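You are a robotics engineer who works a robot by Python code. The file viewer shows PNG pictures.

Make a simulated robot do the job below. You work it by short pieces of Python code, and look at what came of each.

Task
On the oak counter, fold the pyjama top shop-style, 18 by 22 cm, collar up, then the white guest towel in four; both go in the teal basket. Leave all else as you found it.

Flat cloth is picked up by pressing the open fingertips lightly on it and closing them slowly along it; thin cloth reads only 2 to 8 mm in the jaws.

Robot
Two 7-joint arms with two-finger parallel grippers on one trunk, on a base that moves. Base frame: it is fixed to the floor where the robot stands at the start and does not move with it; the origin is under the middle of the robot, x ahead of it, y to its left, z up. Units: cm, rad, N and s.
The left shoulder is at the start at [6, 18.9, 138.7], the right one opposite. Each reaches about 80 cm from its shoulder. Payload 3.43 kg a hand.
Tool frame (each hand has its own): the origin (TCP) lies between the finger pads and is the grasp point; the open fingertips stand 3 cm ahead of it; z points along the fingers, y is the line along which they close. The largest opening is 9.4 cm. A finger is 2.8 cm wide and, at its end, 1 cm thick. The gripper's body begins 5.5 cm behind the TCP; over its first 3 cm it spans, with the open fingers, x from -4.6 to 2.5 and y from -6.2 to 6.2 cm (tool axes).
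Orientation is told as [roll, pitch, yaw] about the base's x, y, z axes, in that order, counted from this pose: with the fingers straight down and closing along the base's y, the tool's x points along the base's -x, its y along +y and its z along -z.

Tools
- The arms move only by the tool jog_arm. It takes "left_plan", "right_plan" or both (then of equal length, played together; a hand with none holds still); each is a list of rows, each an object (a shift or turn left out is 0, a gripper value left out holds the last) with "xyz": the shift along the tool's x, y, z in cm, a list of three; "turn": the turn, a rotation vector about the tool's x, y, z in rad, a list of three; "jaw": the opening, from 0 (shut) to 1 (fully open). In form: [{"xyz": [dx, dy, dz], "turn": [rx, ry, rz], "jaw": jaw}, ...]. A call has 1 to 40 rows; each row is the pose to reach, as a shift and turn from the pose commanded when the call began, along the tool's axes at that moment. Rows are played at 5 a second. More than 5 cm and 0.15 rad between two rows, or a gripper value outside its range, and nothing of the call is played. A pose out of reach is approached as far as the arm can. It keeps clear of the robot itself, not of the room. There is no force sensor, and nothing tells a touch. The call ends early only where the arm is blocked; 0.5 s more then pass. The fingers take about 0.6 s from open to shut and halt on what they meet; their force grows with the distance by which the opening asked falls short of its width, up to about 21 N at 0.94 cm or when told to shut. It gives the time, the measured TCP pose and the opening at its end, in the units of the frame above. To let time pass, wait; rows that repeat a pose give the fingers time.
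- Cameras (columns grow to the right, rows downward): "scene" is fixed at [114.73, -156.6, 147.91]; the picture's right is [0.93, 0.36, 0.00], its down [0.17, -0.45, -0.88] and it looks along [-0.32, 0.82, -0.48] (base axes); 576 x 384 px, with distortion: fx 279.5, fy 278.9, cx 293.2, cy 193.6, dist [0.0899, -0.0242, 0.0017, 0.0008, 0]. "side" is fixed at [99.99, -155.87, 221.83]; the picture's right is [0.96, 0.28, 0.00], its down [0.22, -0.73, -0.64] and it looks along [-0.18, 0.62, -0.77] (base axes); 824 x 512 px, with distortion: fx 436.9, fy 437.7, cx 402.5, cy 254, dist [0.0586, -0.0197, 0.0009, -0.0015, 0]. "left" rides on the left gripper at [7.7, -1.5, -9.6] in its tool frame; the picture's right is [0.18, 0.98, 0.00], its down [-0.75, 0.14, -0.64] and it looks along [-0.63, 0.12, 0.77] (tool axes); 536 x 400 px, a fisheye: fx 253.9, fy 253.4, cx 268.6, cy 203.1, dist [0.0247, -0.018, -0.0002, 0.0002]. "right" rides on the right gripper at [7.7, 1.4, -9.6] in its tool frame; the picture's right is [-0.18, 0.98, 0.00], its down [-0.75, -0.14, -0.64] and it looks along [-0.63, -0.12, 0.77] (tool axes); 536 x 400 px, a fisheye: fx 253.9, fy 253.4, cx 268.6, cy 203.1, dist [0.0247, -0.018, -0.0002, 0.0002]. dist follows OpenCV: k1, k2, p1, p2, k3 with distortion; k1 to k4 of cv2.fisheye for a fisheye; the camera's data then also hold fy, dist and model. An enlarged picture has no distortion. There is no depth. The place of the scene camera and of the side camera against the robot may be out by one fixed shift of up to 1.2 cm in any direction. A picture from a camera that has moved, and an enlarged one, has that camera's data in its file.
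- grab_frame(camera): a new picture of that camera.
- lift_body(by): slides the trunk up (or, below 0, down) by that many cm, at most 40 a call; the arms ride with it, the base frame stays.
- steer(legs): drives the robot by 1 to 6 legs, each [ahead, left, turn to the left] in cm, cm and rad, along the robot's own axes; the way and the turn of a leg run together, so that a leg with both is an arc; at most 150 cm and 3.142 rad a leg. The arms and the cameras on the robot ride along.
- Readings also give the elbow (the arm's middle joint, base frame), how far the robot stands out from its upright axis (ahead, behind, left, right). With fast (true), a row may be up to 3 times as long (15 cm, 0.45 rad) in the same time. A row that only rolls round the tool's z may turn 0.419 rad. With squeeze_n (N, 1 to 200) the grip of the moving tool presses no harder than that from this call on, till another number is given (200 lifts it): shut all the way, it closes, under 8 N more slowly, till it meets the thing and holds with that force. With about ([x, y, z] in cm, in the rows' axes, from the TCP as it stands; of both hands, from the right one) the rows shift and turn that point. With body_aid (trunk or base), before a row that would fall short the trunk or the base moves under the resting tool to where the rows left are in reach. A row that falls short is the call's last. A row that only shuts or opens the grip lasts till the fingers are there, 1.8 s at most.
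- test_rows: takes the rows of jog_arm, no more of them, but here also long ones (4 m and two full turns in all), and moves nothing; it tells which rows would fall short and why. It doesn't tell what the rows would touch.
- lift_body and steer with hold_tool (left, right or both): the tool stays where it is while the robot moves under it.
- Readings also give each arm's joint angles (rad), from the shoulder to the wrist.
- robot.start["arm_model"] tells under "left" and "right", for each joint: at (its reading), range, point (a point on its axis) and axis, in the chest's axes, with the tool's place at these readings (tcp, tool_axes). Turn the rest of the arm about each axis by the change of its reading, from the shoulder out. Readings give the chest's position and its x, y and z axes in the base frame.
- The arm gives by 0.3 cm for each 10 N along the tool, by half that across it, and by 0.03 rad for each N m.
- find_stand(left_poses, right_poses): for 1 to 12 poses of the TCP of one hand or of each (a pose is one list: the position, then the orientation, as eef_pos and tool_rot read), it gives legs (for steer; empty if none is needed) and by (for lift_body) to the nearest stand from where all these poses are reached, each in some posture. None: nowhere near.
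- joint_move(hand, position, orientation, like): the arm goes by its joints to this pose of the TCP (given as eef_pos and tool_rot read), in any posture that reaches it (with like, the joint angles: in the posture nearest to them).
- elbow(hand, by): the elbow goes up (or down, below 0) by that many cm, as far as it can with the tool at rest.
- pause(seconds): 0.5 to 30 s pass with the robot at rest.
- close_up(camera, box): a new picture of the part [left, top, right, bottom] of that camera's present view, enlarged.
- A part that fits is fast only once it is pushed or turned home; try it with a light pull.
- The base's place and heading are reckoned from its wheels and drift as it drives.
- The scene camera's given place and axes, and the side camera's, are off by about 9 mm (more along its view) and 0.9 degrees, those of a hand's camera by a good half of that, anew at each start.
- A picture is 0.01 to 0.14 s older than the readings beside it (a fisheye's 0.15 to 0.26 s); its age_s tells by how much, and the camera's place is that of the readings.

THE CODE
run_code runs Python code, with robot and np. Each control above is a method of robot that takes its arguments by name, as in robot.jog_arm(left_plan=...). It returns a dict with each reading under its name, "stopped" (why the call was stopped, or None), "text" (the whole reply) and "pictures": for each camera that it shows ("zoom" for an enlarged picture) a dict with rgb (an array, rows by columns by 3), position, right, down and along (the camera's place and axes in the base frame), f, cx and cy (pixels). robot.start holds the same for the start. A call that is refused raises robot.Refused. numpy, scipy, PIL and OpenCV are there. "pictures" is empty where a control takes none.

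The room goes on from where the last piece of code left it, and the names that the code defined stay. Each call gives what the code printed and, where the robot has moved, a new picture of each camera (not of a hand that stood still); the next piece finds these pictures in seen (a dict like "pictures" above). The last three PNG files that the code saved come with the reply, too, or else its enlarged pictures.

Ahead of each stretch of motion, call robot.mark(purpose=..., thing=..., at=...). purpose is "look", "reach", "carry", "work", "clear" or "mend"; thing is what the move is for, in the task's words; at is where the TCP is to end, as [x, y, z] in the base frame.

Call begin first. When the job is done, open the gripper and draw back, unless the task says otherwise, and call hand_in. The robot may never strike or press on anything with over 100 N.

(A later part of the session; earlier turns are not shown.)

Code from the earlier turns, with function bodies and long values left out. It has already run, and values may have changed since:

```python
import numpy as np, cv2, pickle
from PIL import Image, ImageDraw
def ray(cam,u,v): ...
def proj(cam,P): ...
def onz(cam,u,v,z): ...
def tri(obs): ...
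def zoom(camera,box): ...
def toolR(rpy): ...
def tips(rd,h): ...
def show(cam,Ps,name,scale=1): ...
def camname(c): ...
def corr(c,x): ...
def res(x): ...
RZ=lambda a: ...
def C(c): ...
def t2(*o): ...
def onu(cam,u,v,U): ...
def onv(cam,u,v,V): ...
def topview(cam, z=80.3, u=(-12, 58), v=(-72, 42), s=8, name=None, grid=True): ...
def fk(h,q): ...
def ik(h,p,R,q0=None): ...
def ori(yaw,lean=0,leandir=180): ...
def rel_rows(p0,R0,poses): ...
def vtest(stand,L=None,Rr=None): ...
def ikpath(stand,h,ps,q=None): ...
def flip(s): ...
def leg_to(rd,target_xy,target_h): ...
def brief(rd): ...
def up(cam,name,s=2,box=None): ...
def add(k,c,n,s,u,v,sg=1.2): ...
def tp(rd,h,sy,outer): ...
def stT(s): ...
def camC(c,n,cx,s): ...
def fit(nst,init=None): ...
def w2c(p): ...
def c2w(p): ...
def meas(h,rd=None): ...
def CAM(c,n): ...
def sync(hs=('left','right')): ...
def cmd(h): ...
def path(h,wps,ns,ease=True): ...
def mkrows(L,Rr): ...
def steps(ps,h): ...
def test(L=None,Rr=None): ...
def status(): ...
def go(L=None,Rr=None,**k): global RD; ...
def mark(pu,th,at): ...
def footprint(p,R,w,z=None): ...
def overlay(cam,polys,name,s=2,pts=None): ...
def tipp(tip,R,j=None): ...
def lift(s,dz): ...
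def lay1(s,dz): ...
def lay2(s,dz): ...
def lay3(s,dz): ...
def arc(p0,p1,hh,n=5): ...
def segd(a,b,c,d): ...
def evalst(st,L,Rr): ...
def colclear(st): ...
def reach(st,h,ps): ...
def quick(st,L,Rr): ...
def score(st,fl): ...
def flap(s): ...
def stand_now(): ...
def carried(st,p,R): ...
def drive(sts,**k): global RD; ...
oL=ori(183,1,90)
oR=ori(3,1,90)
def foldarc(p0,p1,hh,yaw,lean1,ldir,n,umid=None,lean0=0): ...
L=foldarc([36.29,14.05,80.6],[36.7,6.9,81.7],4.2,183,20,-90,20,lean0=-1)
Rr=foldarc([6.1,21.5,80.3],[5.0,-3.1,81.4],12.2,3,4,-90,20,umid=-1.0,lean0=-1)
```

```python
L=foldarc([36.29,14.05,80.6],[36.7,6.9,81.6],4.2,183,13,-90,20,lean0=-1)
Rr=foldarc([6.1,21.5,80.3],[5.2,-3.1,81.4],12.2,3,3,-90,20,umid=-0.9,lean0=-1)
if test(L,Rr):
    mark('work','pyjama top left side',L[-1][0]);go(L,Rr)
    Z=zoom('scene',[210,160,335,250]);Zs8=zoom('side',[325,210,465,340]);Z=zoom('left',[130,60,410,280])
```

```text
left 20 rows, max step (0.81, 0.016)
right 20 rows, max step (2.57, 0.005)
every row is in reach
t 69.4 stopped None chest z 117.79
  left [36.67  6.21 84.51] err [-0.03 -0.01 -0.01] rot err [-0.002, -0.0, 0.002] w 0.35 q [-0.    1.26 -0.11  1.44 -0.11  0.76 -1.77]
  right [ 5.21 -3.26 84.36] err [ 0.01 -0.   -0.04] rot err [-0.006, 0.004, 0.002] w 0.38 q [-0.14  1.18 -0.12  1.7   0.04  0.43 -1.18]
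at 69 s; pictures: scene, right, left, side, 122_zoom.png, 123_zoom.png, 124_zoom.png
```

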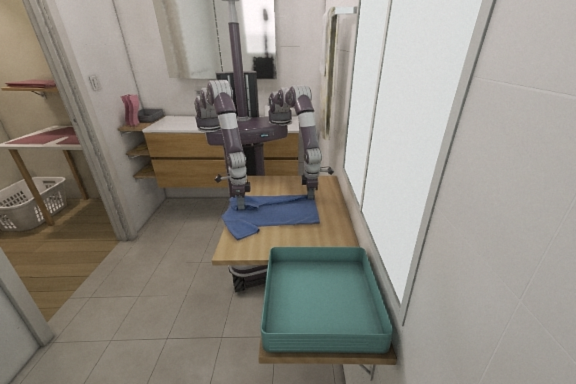

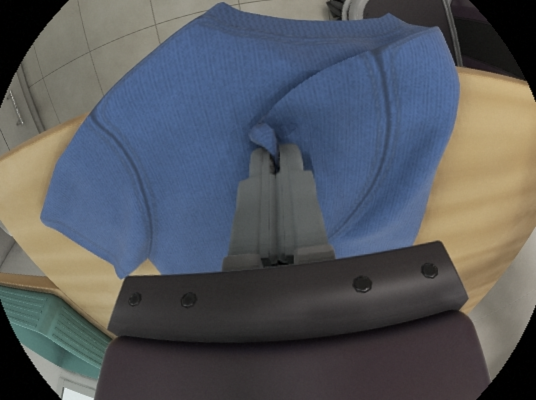

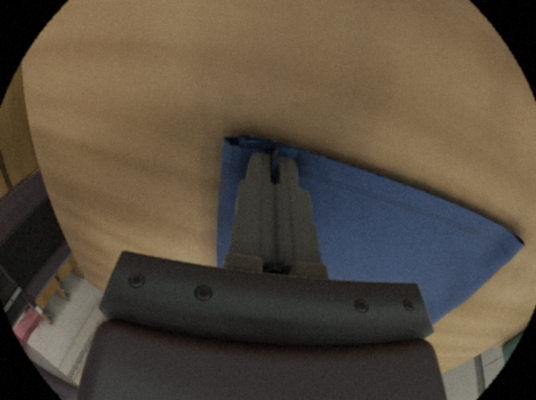

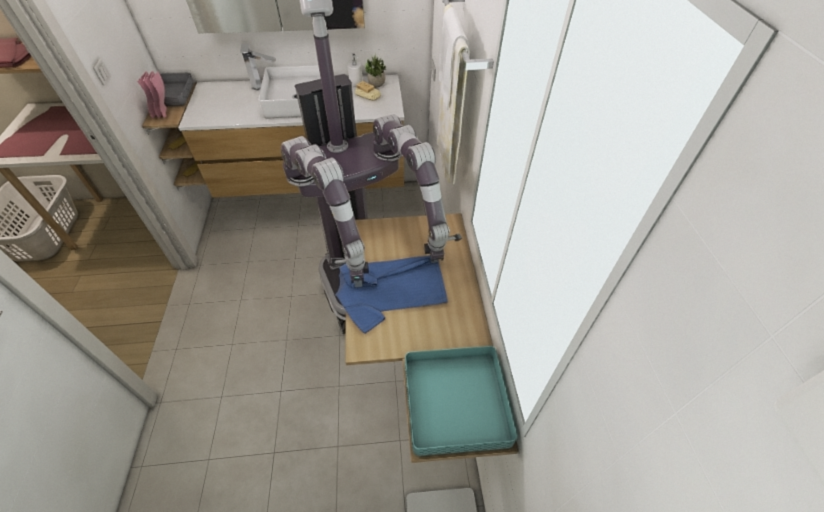

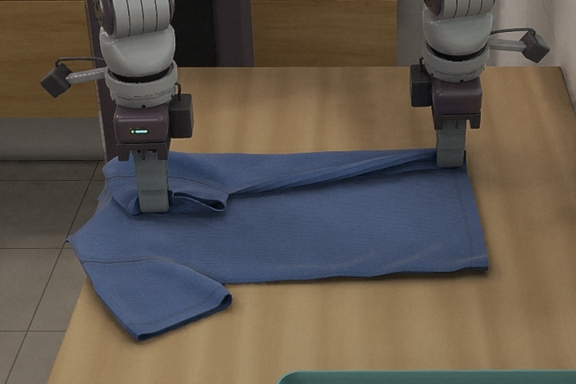

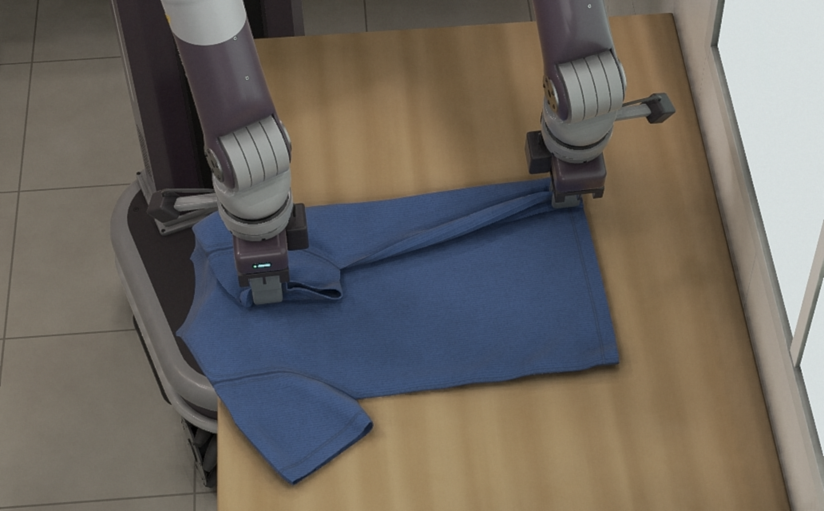

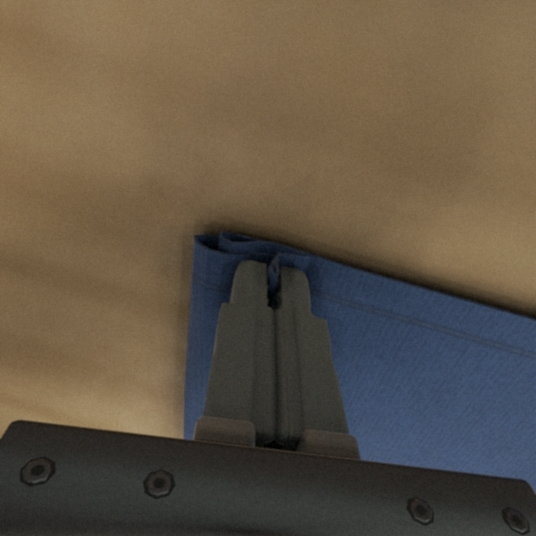

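```python
topview(CAM(Zs8,'side'),z=80.7,u=(-10,46),v=(-28,22),s=16,name='a.png');
a=topview(CAM(seen['right'],'right'),z=80.6,u=(-8,22),v=(-15,18),s=18);b=topview(CAM(seen['left'],'left'),z=80.6,u=(20,50),v=(-15,18),s=18)
Image.fromarray(np.hstack([b,a])).save('b.png')
```

```text
at 69 s; pictures: a.png, b.png
```

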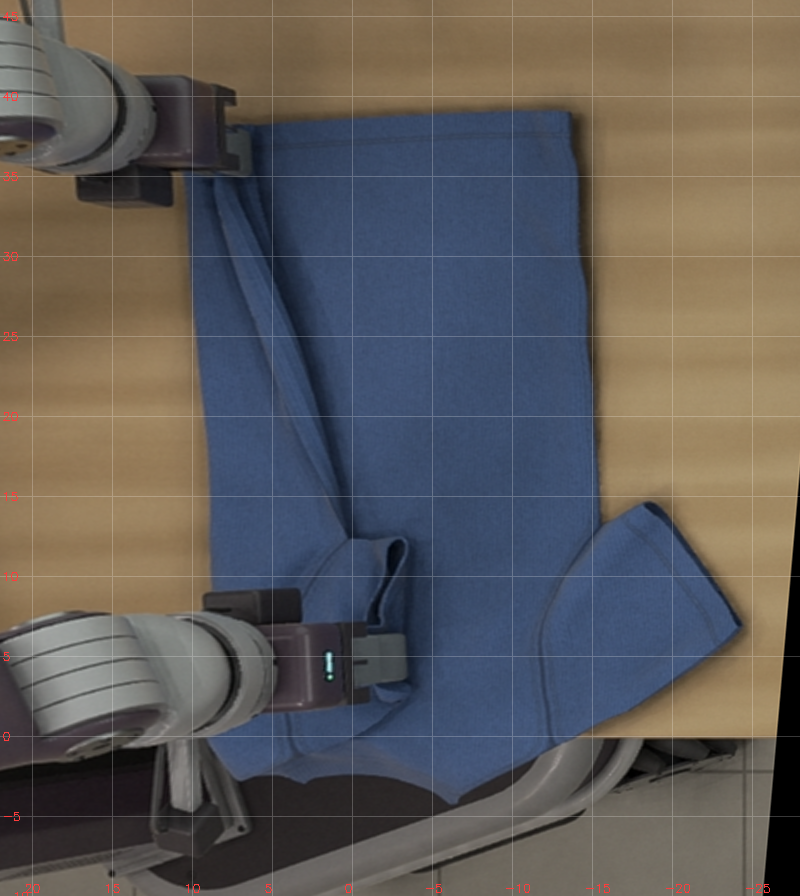

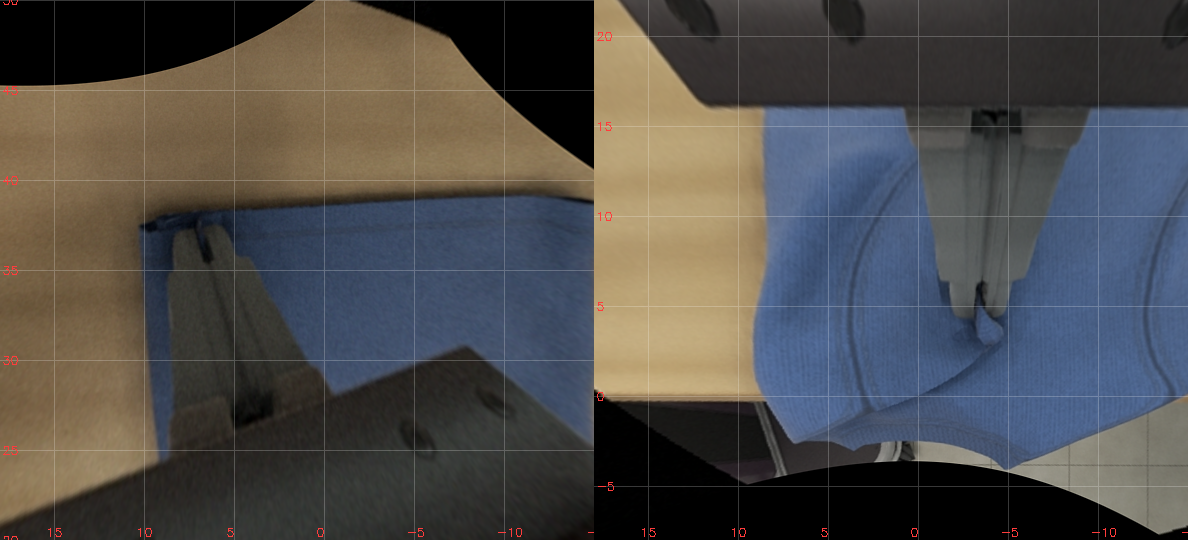

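```python
L=path('left',[tipp([36.8,4.4,81.7],ori(183,3,-90),0.55)],[5],ease=False)
Rr=path('right',[tipp([5.3,-5.7,81.5],ori(3,0,-90),0.55)],[5],ease=False)
mark('clear','pyjama top left side',L[-1][0]);go(L,Rr)
Z=zoom('scene',[210,160,335,250]);Zs8=zoom('side',[325,210,465,340]);Z=zoom('left',[130,60,410,280])
```

```text
t 70.9 stopped None chest z 117.79
  left [36.88  4.2  84.73] err [ 0.08 -0.04  0.03] rot err [0.002, 0.003, 0.0] w 5.14 q [ 0.01  1.2  -0.08  1.51 -0.03  0.56 -1.84]
  right [ 5.32 -5.7  84.49] err [ 0.02  0.   -0.01] rot err [0.005, 0.002, 0.002] w 5.14 q [-0.12  1.2  -0.13  1.64  0.    0.44 -1.16]
at 71 s; pictures: scene, right, left, side, 127_zoom.png, 128_zoom.png, 129_zoom.png
```

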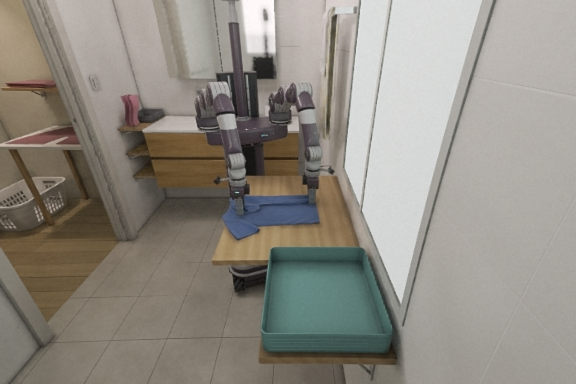

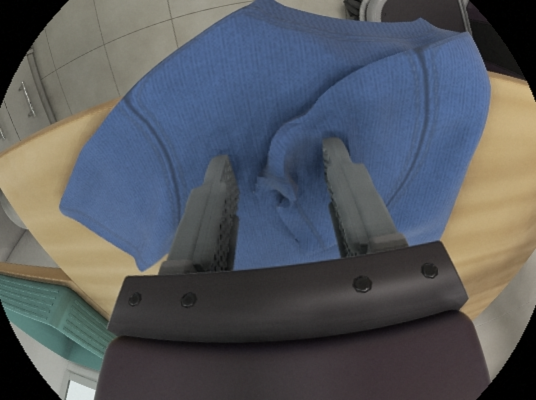

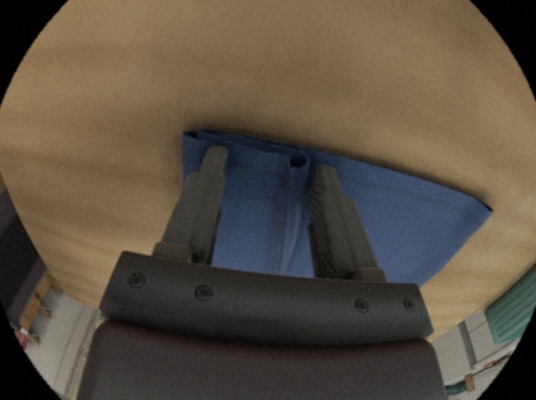

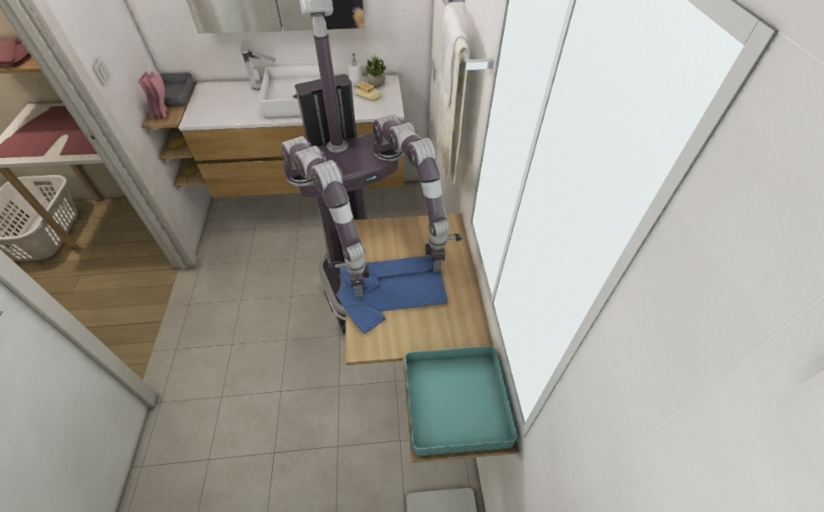

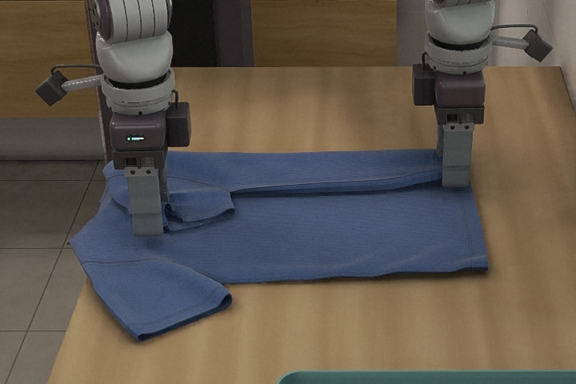

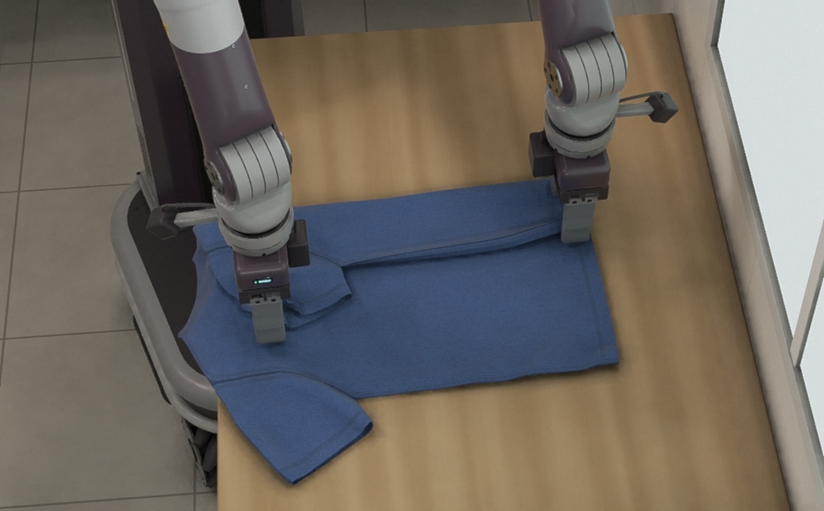

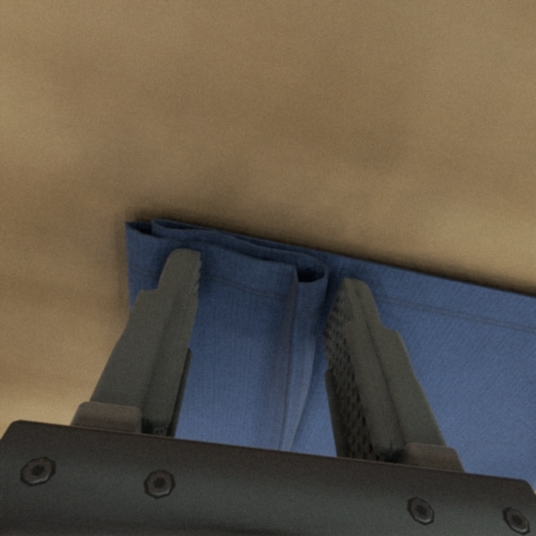

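```python
B2=(3,36.5,-71,118)
pl=carried(B2,[37.2,-11.8,91],ori(183));pr=carried(B2,[7.2,-21.8,91],ori(3))
print(pl[0],pr[0])
L=path('left',[(cmd('left')[0]+[0,-0.6,3],None,0.55),(pl[0],pl[1],0.48)],[2,4])
Rr=path('right',[(cmd('right')[0]+[0,-0.8,3],None,0.55),(pr[0],pr[1],0.48)],[2,4])
if test(L,Rr):
    mark('reach','pyjama top right side',[37.2,-12,83.5]);go(L,Rr);drive([B2])
S4={k:dict(v) for k,v in seen.items()}
```

```text
[35.09 -1.13 91.  ] [  5.16 -11.34  91.  ]
left 6 rows, max step (1.85, 0.013)
right 6 rows, max step (1.82, 0.002)
every row is in reach
t 72.6 stopped None chest z 117.79
  left [35.03 -1.16 91.05] err [-0.07 -0.03  0.05] rot err [0.0, 0.0, -0.001] w 4.55 q [-0.05  1.15 -0.14  1.41 -0.    0.72 -1.8 ]
  right [  5.11 -11.36  90.95] err [-0.05 -0.02 -0.05] rot err [0.004, -0.002, -0.001] w 4.55 q [-0.07  1.18 -0.21  1.46  0.01  0.71 -1.22]
legs [[10.65 -1.12 -0.01]] stand [  3.15  36.8  -70.95 117.78]
t 74.5 stopped None chest z 117.78
  left [ 37.23 -11.73  91.05] err [-0.17 -0.27  0.05] rot err [0.0, 0.0, 0.0] w 4.55 q [-0.05  1.15 -0.14  1.41 -0.    0.72 -1.8 ]
  right [  7.24 -21.72  91.  ] err [-0.17 -0.23  0.  ] rot err [0.004, -0.001, -0.003] w 4.55 q [-0.07  1.18 -0.21  1.46  0.01  0.71 -1.22]
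at 74 s; pictures: scene, right, left, side
```

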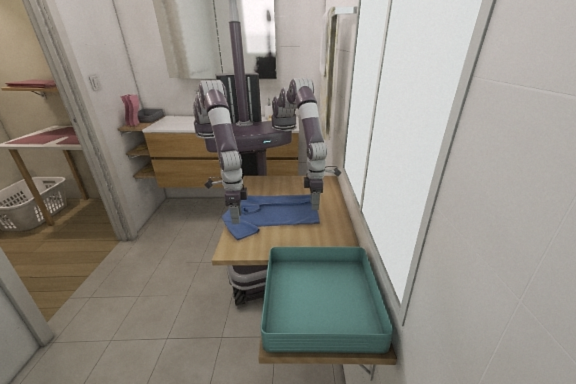

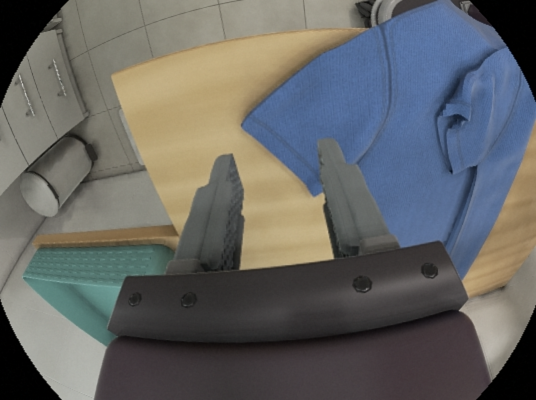

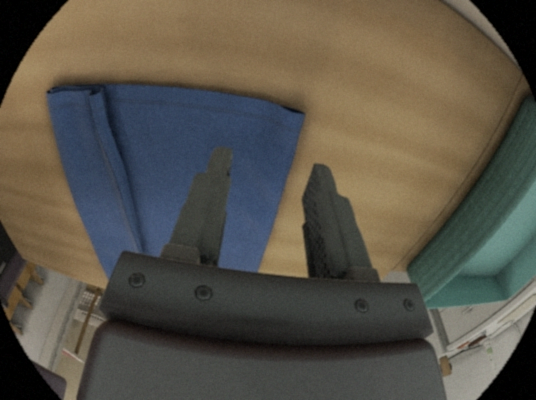

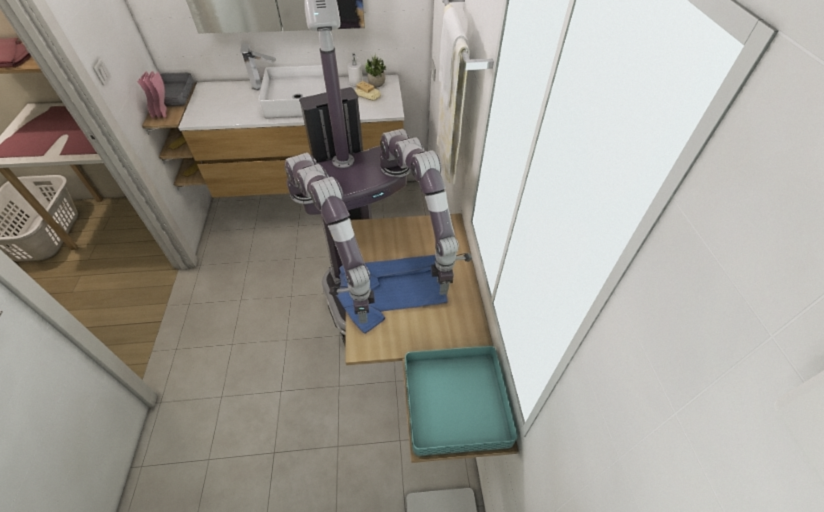

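```python
S4={k:dict(v) for k,v in seen.items()}
Zs9=zoom('side',[325,210,465,340]);Zc9=zoom('scene',[210,160,335,250])
topview(CAM(Zs9,'side'),z=80.6,u=(-10,46),v=(-30,22),s=16,name='a.png');
a=topview(CAM(S4['right'],'right'),z=80.4,u=(-8,22),v=(-37,3),s=16);b=topview(CAM(S4['left'],'left'),z=80.4,u=(20,50),v=(-24,14),s=16)
Image.fromarray(np.hstack([b,a])).save('b.png')
Image.fromarray(Zc9['rgb']).resize((1152,768),Image.BICUBIC).save('c.png')
```

```text
at 74 s; pictures: a.png, b.png, c.png
```

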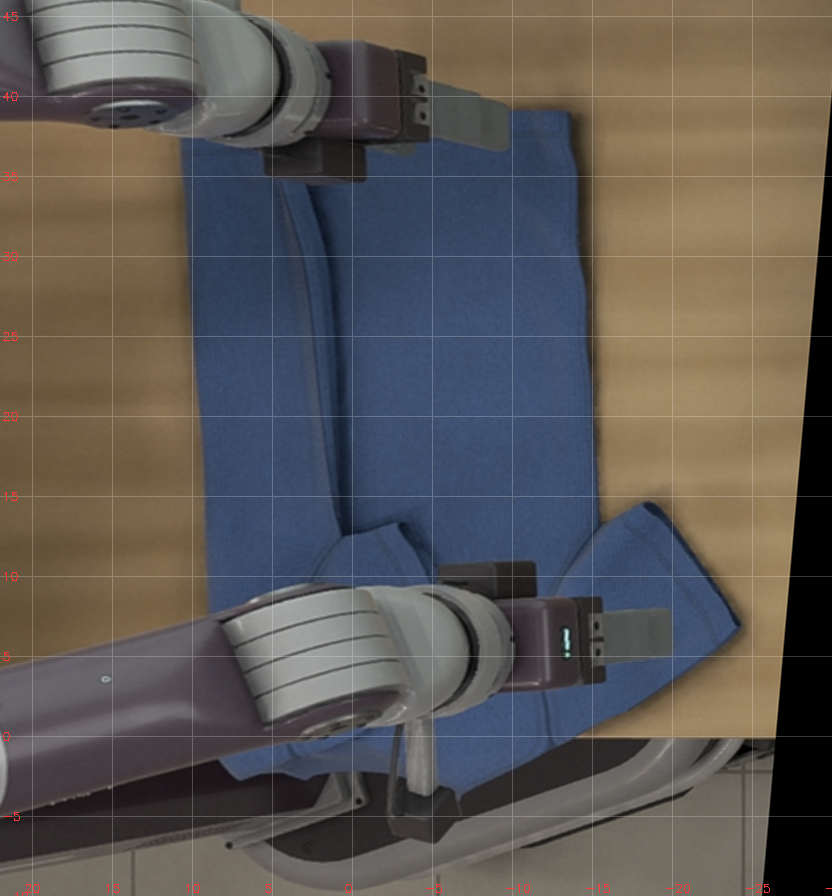

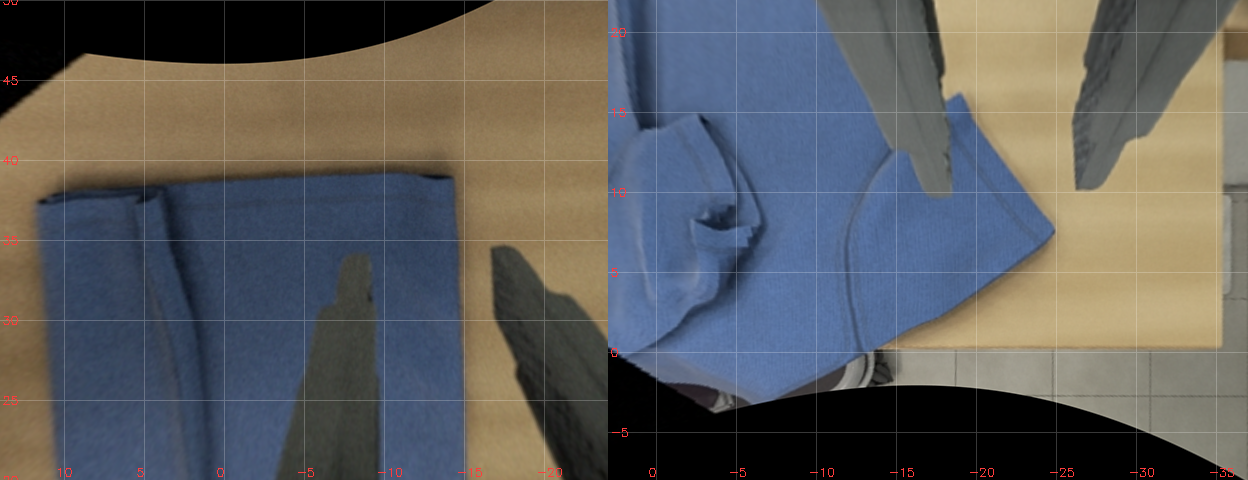

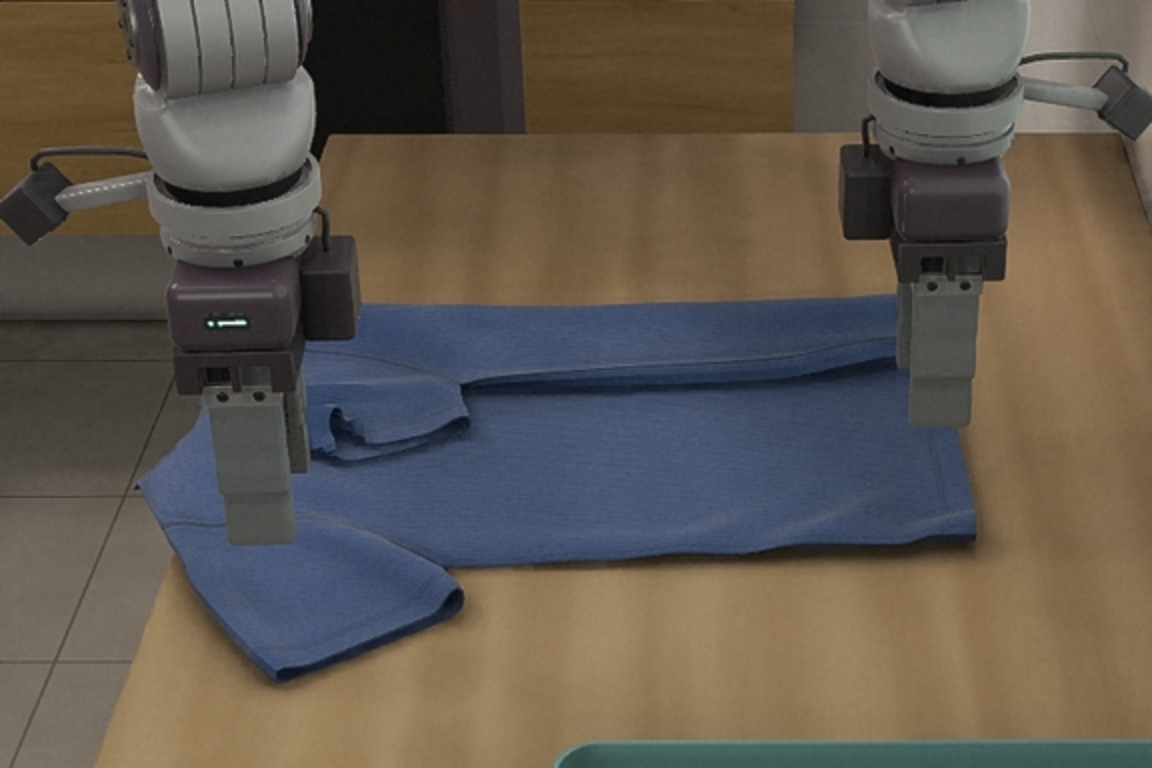

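```python
sync()
oL=ori(183,3,-90);oR=ori(3,3,-90)
L=path('left',[tipp([37.1,-12.55,82.2],oL,0.41),tipp([37.1,-12.55,80.35],oL,0.41)],[4,3])
Rr=path('right',[tipp([7.4,-22.7,82.2],oR,0.48),tipp([7.4,-22.7,80.05],oR,0.48)],[4,3])
if test(L,Rr): go(L,Rr)
Z=zoom('right',[170,60,390,260]);Z=zoom('left',[160,60,380,260])
```

```text
left 7 rows, max step (1.74, 0.013)
right 7 rows, max step (1.74, 0.012)
every row is in reach
t 76.1 stopped None chest z 117.81
  left [ 37.11 -12.78  83.71] err [ 0.01 -0.07  0.36] rot err [-0.008, 0.002, -0.001] w 3.85 q [-0.06  1.39 -0.14  1.17 -0.01  0.76 -1.78]
  right [  7.44 -22.87  83.23] err [ 0.04 -0.01  0.18] rot err [-0.005, 0.0, -0.001] w 4.55 q [-0.06  1.43 -0.19  1.2   0.02  0.75 -1.25]
at 76 s; pictures: scene, right, left, side, 139_zoom.png, 140_zoom.png
```

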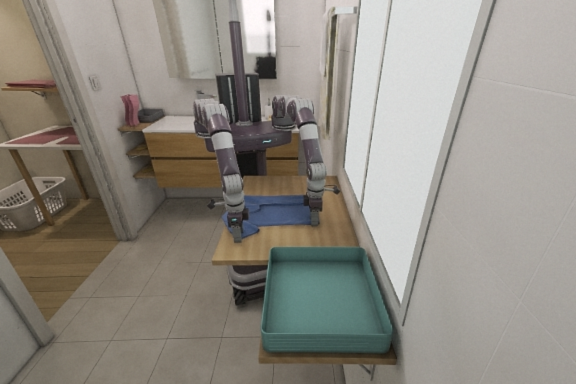

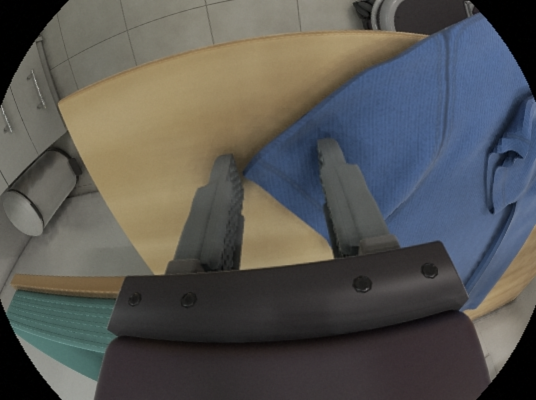

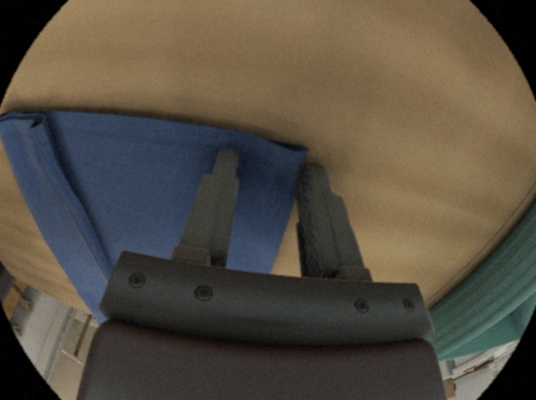

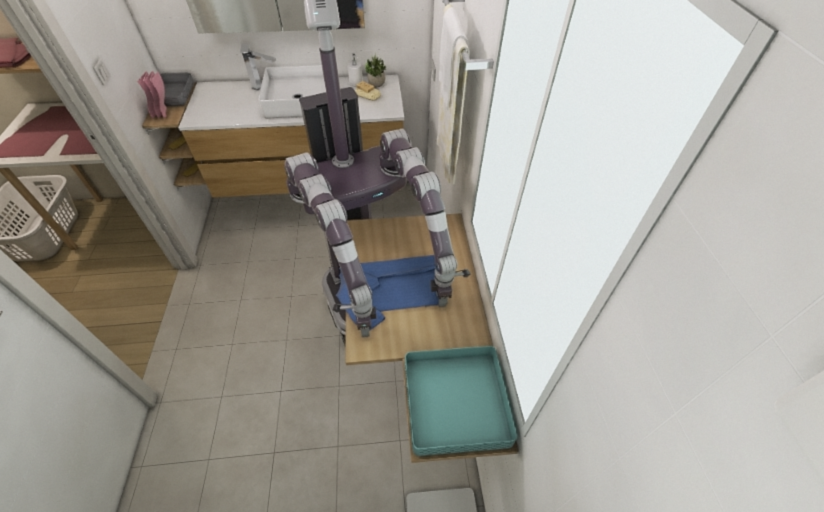

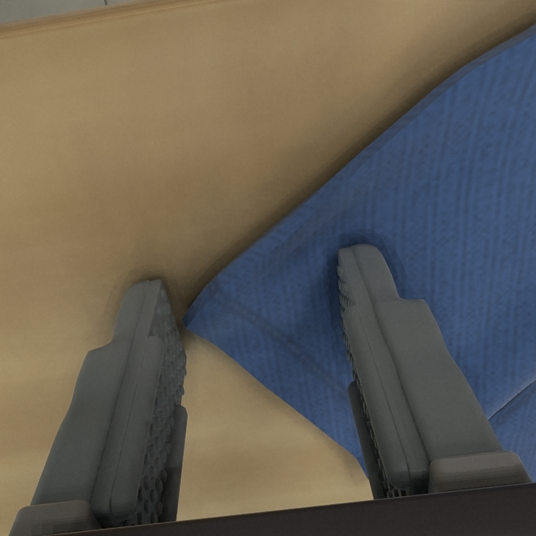

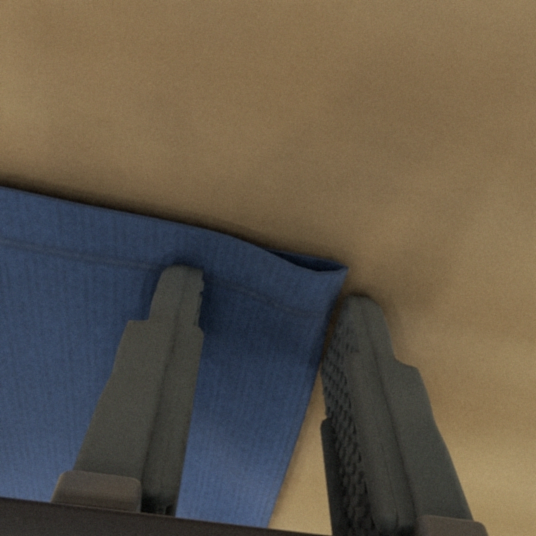

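```python
oL=ori(183,1,-90);oR=ori(3,1,-90)
L=path('left',[tipp([37.1,-12.4,80.52],oL,0.37),tipp([37.02,-10.9,80.58],oL,0.04),tipp([37.02,-10.9,80.58],oL,0.0)],[1,7,1],ease=False)
Rr=path('right',[tipp([7.4,-22.6,80.08],oR,0.43),tipp([7.33,-21.5,80.1],oR,0.04),tipp([7.33,-21.5,80.1],oR,0.0)],[1,7,1],ease=False)
go(L,Rr,squeeze_n=13)
Z=zoom('right',[170,60,390,260]);Z=zoom('left',[160,60,380,260]);Z=zoom('scene',[215,175,335,255])
```

```text
t 78.8 stopped None chest z 117.8
  left [ 37.04 -11.07  83.72] err [ 0.02 -0.12  0.14] rot err [-0.0, 0.001, -0.003] w 0.42 q [-0.05  1.3  -0.09  1.31 -0.01  0.64 -1.8 ]
  right [  7.36 -21.6   83.31] err [ 0.03 -0.05  0.21] rot err [-0.003, -0.004, 0.005] w 0.35 q [-0.07  1.35 -0.16  1.32  0.01  0.63 -1.24]
at 79 s; pictures: scene, right, left, side, 143_zoom.png, 144_zoom.png, 145_zoom.png
```

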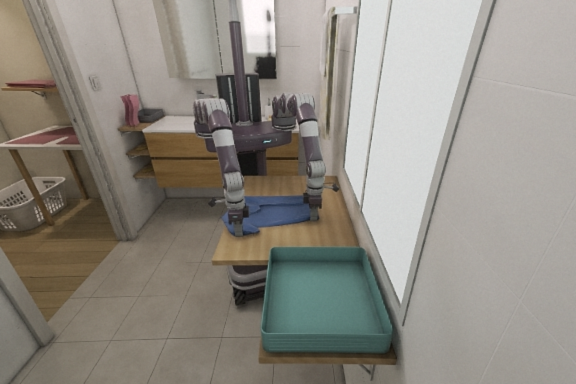

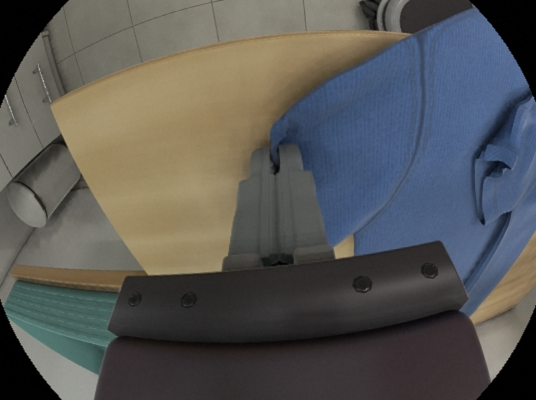

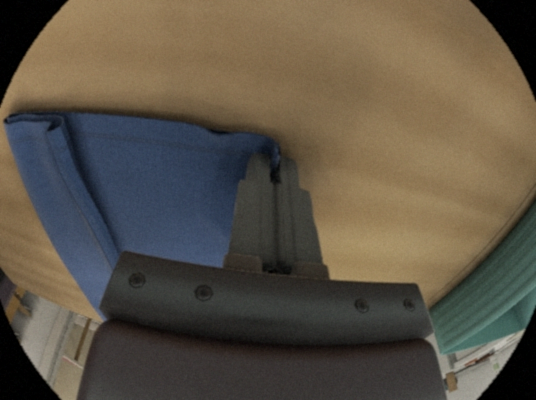

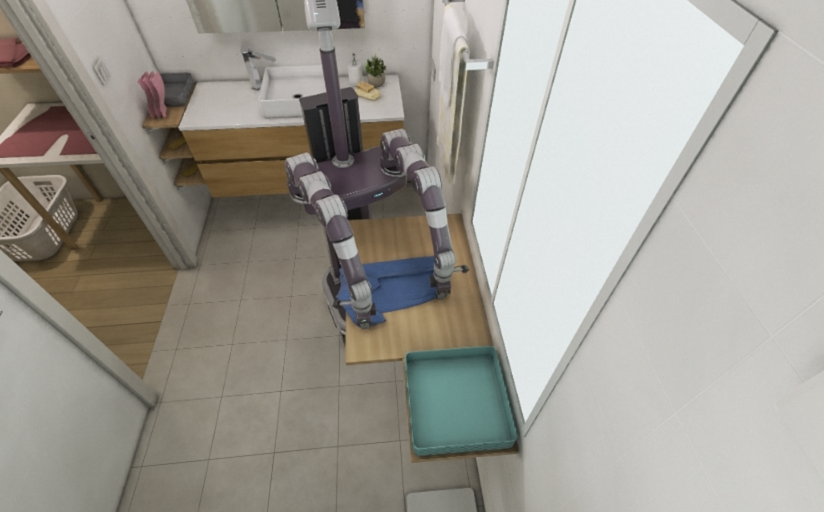

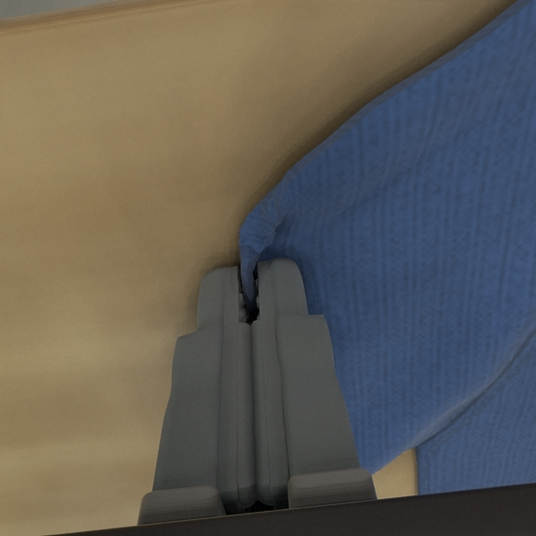

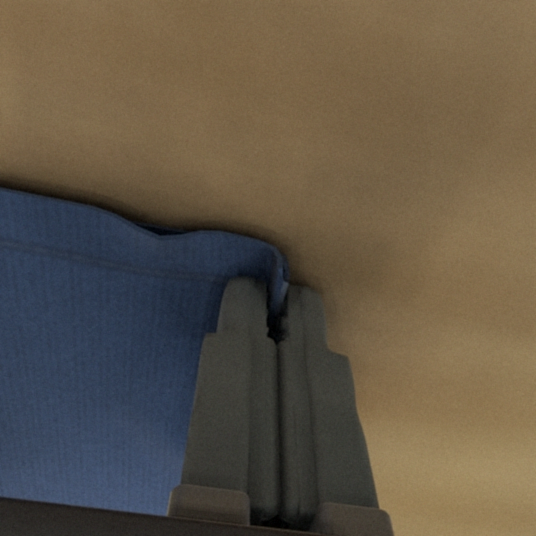

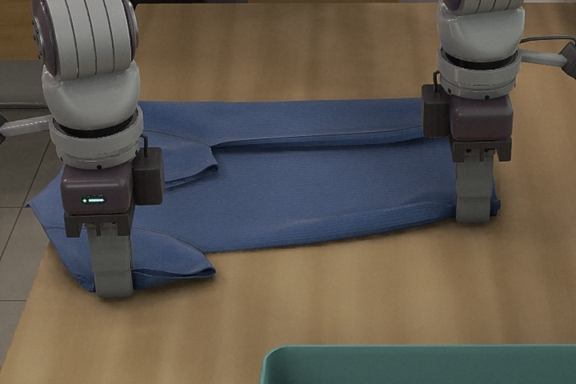

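```python
L=foldarc([37.02,-10.9,80.75],[36.8,-4.1,81.6],3.9,183,13,90,20,lean0=-1)
Rr=foldarc([7.33,-21.5,80.3],[5.4,2.4,82.4],11.3,3,8,90,20,umid=-0.9,lean0=-1)
print([round(float(np.linalg.norm((a[0]+3*a[1][:,2])-(b[0]+3*b[1][:,2]))),1) for a,b in zip(L,Rr)])
if test(L,Rr):
    mark('work','pyjama top right side',L[-1][0]);go(L,Rr)
    Zc10=zoom('scene',[210,160,335,250]);Zs10=zoom('side',[325,210,465,340])
    topview(CAM(Zs10,'side'),z=80.7,u=(-10,46),v=(-20,22),s=16,name='a.png');
    a=topview(CAM(seen['right'],'right'),z=80.7,u=(-8,22),v=(-17,16),s=18);b=topview(CAM(seen['left'],'left'),z=80.7,u=(20,50),v=(-17,16),s=18)
    Image.fromarray(np.hstack([b,a])).save('b.png');Image.fromarray(Zc10['rgb']).resize((1152,768),Image.BICUBIC).save('c.png')
```

```text
[31.6, 31.6, 31.7, 31.8, 31.9, 32.0, 32.1, 32.2, 32.3, 32.4, 32.5, 32.5, 32.6, 32.5, 32.5, 32.4, 32.3, 32.2, 32.1, 32.1]
left 20 rows, max step (0.77, 0.016)
right 20 rows, max step (2.53, 0.01)
every row is in reach
t 83.3 stopped None chest z 117.8
  left [36.81 -3.38 84.59] err [0.01 0.05 0.07] rot err [-0.001, 0.002, -0.004] w 0.42 q [ 0.04  0.74  0.61  1.5   0.85  0.11 -2.73]
  right [ 5.43  2.85 85.31] err [ 0.03  0.03 -0.06] rot err [0.002, -0.002, -0.001] w 0.35 q [-0.43  0.12  1.35  1.51 -1.    0.11  0.13]
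at 83 s; pictures: scene, right, left, side, a.png, b.png, c.png
```

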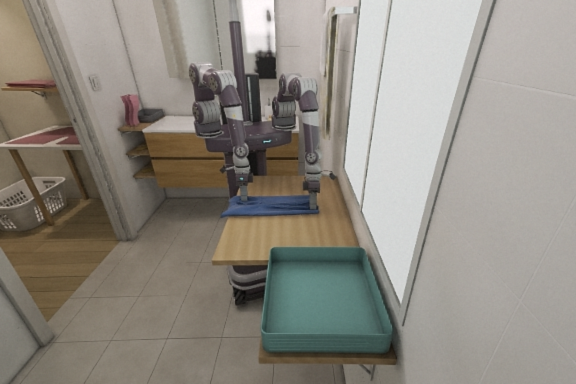

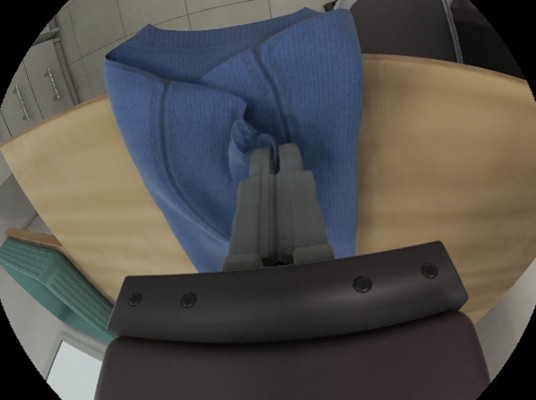

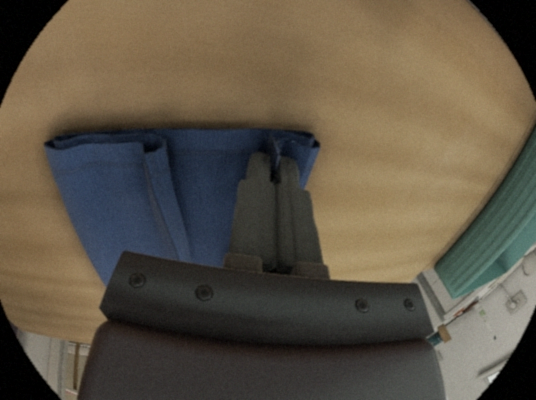

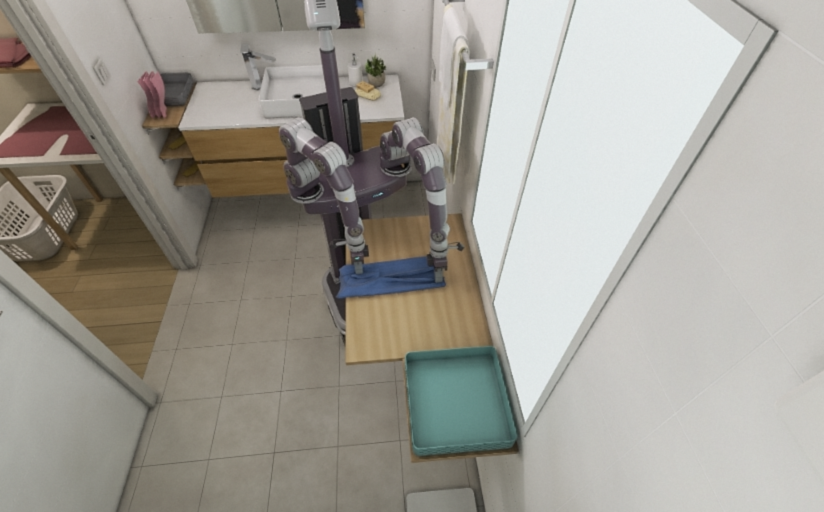

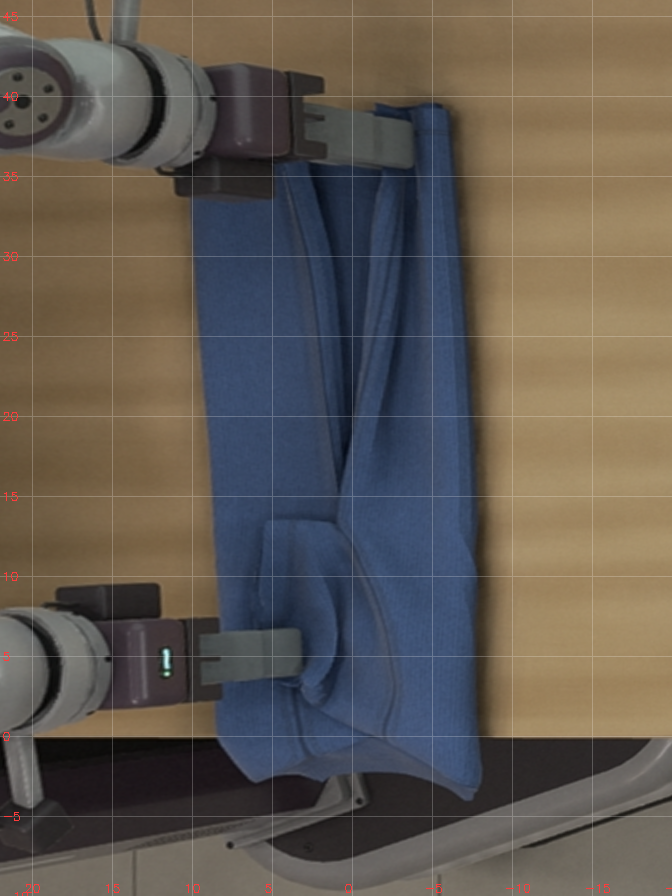

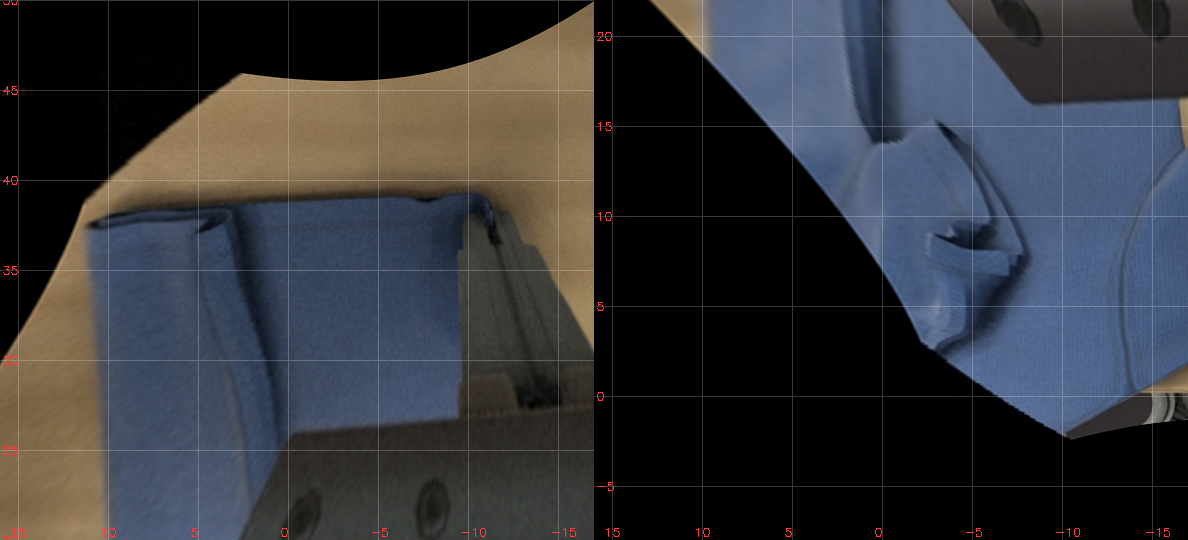

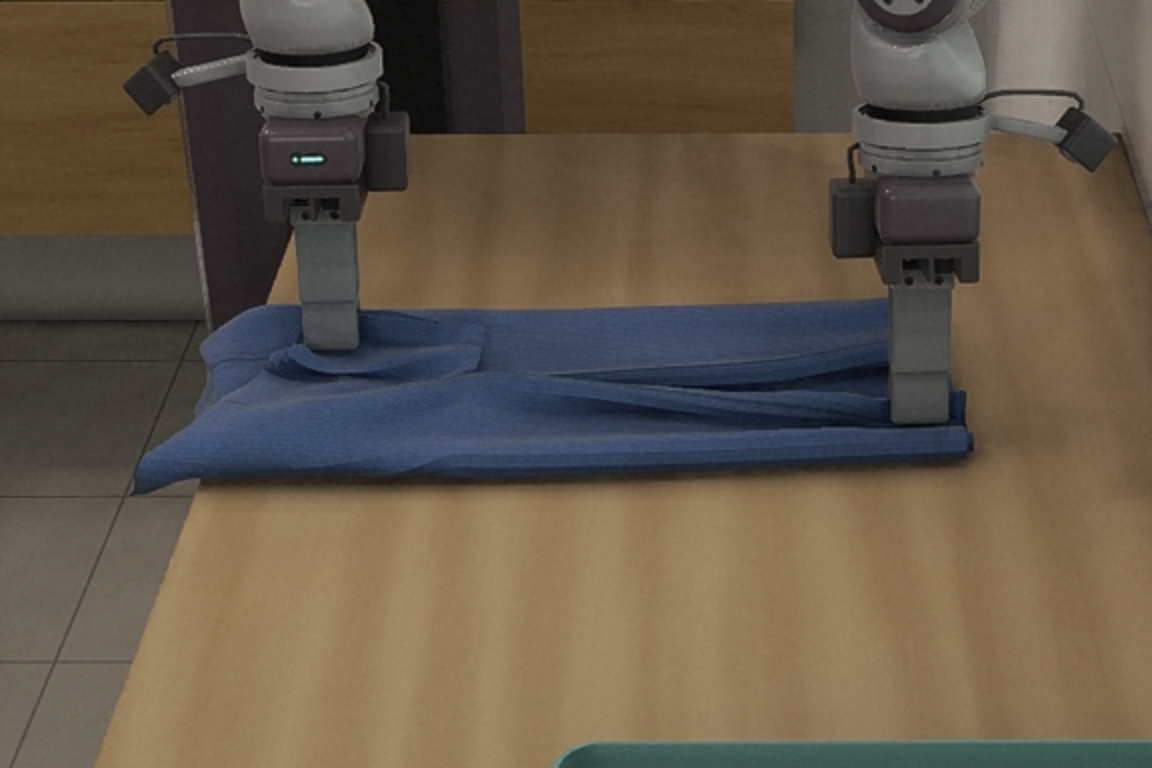

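```python
a=topview(CAM(seen['right'],'right'),z=80.7,u=(-8,22),v=(-15,16),s=18);b=topview(CAM(seen['left'],'left'),z=80.7,u=(20,50),v=(-15,16),s=18)
Image.fromarray(np.hstack([b,a])).save('b.png')
def bluemask(rgb):
    h=cv2.cvtColor(np.ascontiguousarray(rgb),cv2.COLOR_RGB2HSV).astype(int)
    return (h[...,0]>100)&(h[...,0]<122)&(h[...,1]>70)&(h[...,2]>25)
def edges(cam,z,us,v=(-16,16)):
    for u in us:
        V=np.arange(v[1],v[0],-0.05);P=np.stack([np.full_like(V,u),V,np.full_like(V,z)],1)
        px=proj(cam,P).round().astype(int);H,W=cam['rgb'].shape[:2];ok=(px[:,0]>=0)&(px[:,0]<W)&(px[:,1]>=0)&(px[:,1]<H)
        m=np.zeros(len(V),bool);m[ok]=bluemask(cam['rgb'])[px[ok,1],px[ok,0]]
        if m.any(): print(f'  u={u}: {V[m].max():.1f} .. {V[m].min():.1f}  w={V[m].max()-V[m].min():.1f}')
for nm,c,us in(('side',CAM(Zs10,'side'),[1,5,10,15,20,25,30,33]),('left',CAM(seen['left'],'left'),[30,33,36,37]),('right',CAM(seen['right'],'right'),[1,5,10,14])):
    print(nm);edges(c,80.7,us)
```

```text
side
  u=1: 8.4 .. -7.7  w=16.1
  u=5: 3.1 .. -7.6  w=10.8
  u=10: 8.3 .. -7.7  w=16.0
  u=15: 8.6 .. -7.7  w=16.3
  u=20: 8.9 .. -7.4  w=16.3
  u=25: 9.4 .. -7.1  w=16.5
  u=30: 9.8 .. -6.7  w=16.5
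  u=33: 9.8 .. -6.4  w=16.3
left
  u=30: 9.3 .. -2.8  w=12.1
  u=33: 9.5 .. -2.6  w=12.1
  u=36: 9.6 .. -7.2  w=16.8
  u=37: 9.5 .. -7.1  w=16.6
right
  u=1: 7.2 .. -9.3  w=16.6
  u=5: 7.0 .. -9.3  w=16.4
  u=10: 7.3 .. -9.0  w=16.3
  u=14: 7.6 .. -8.8  w=16.4
at 83 s; pictures: b.png
```

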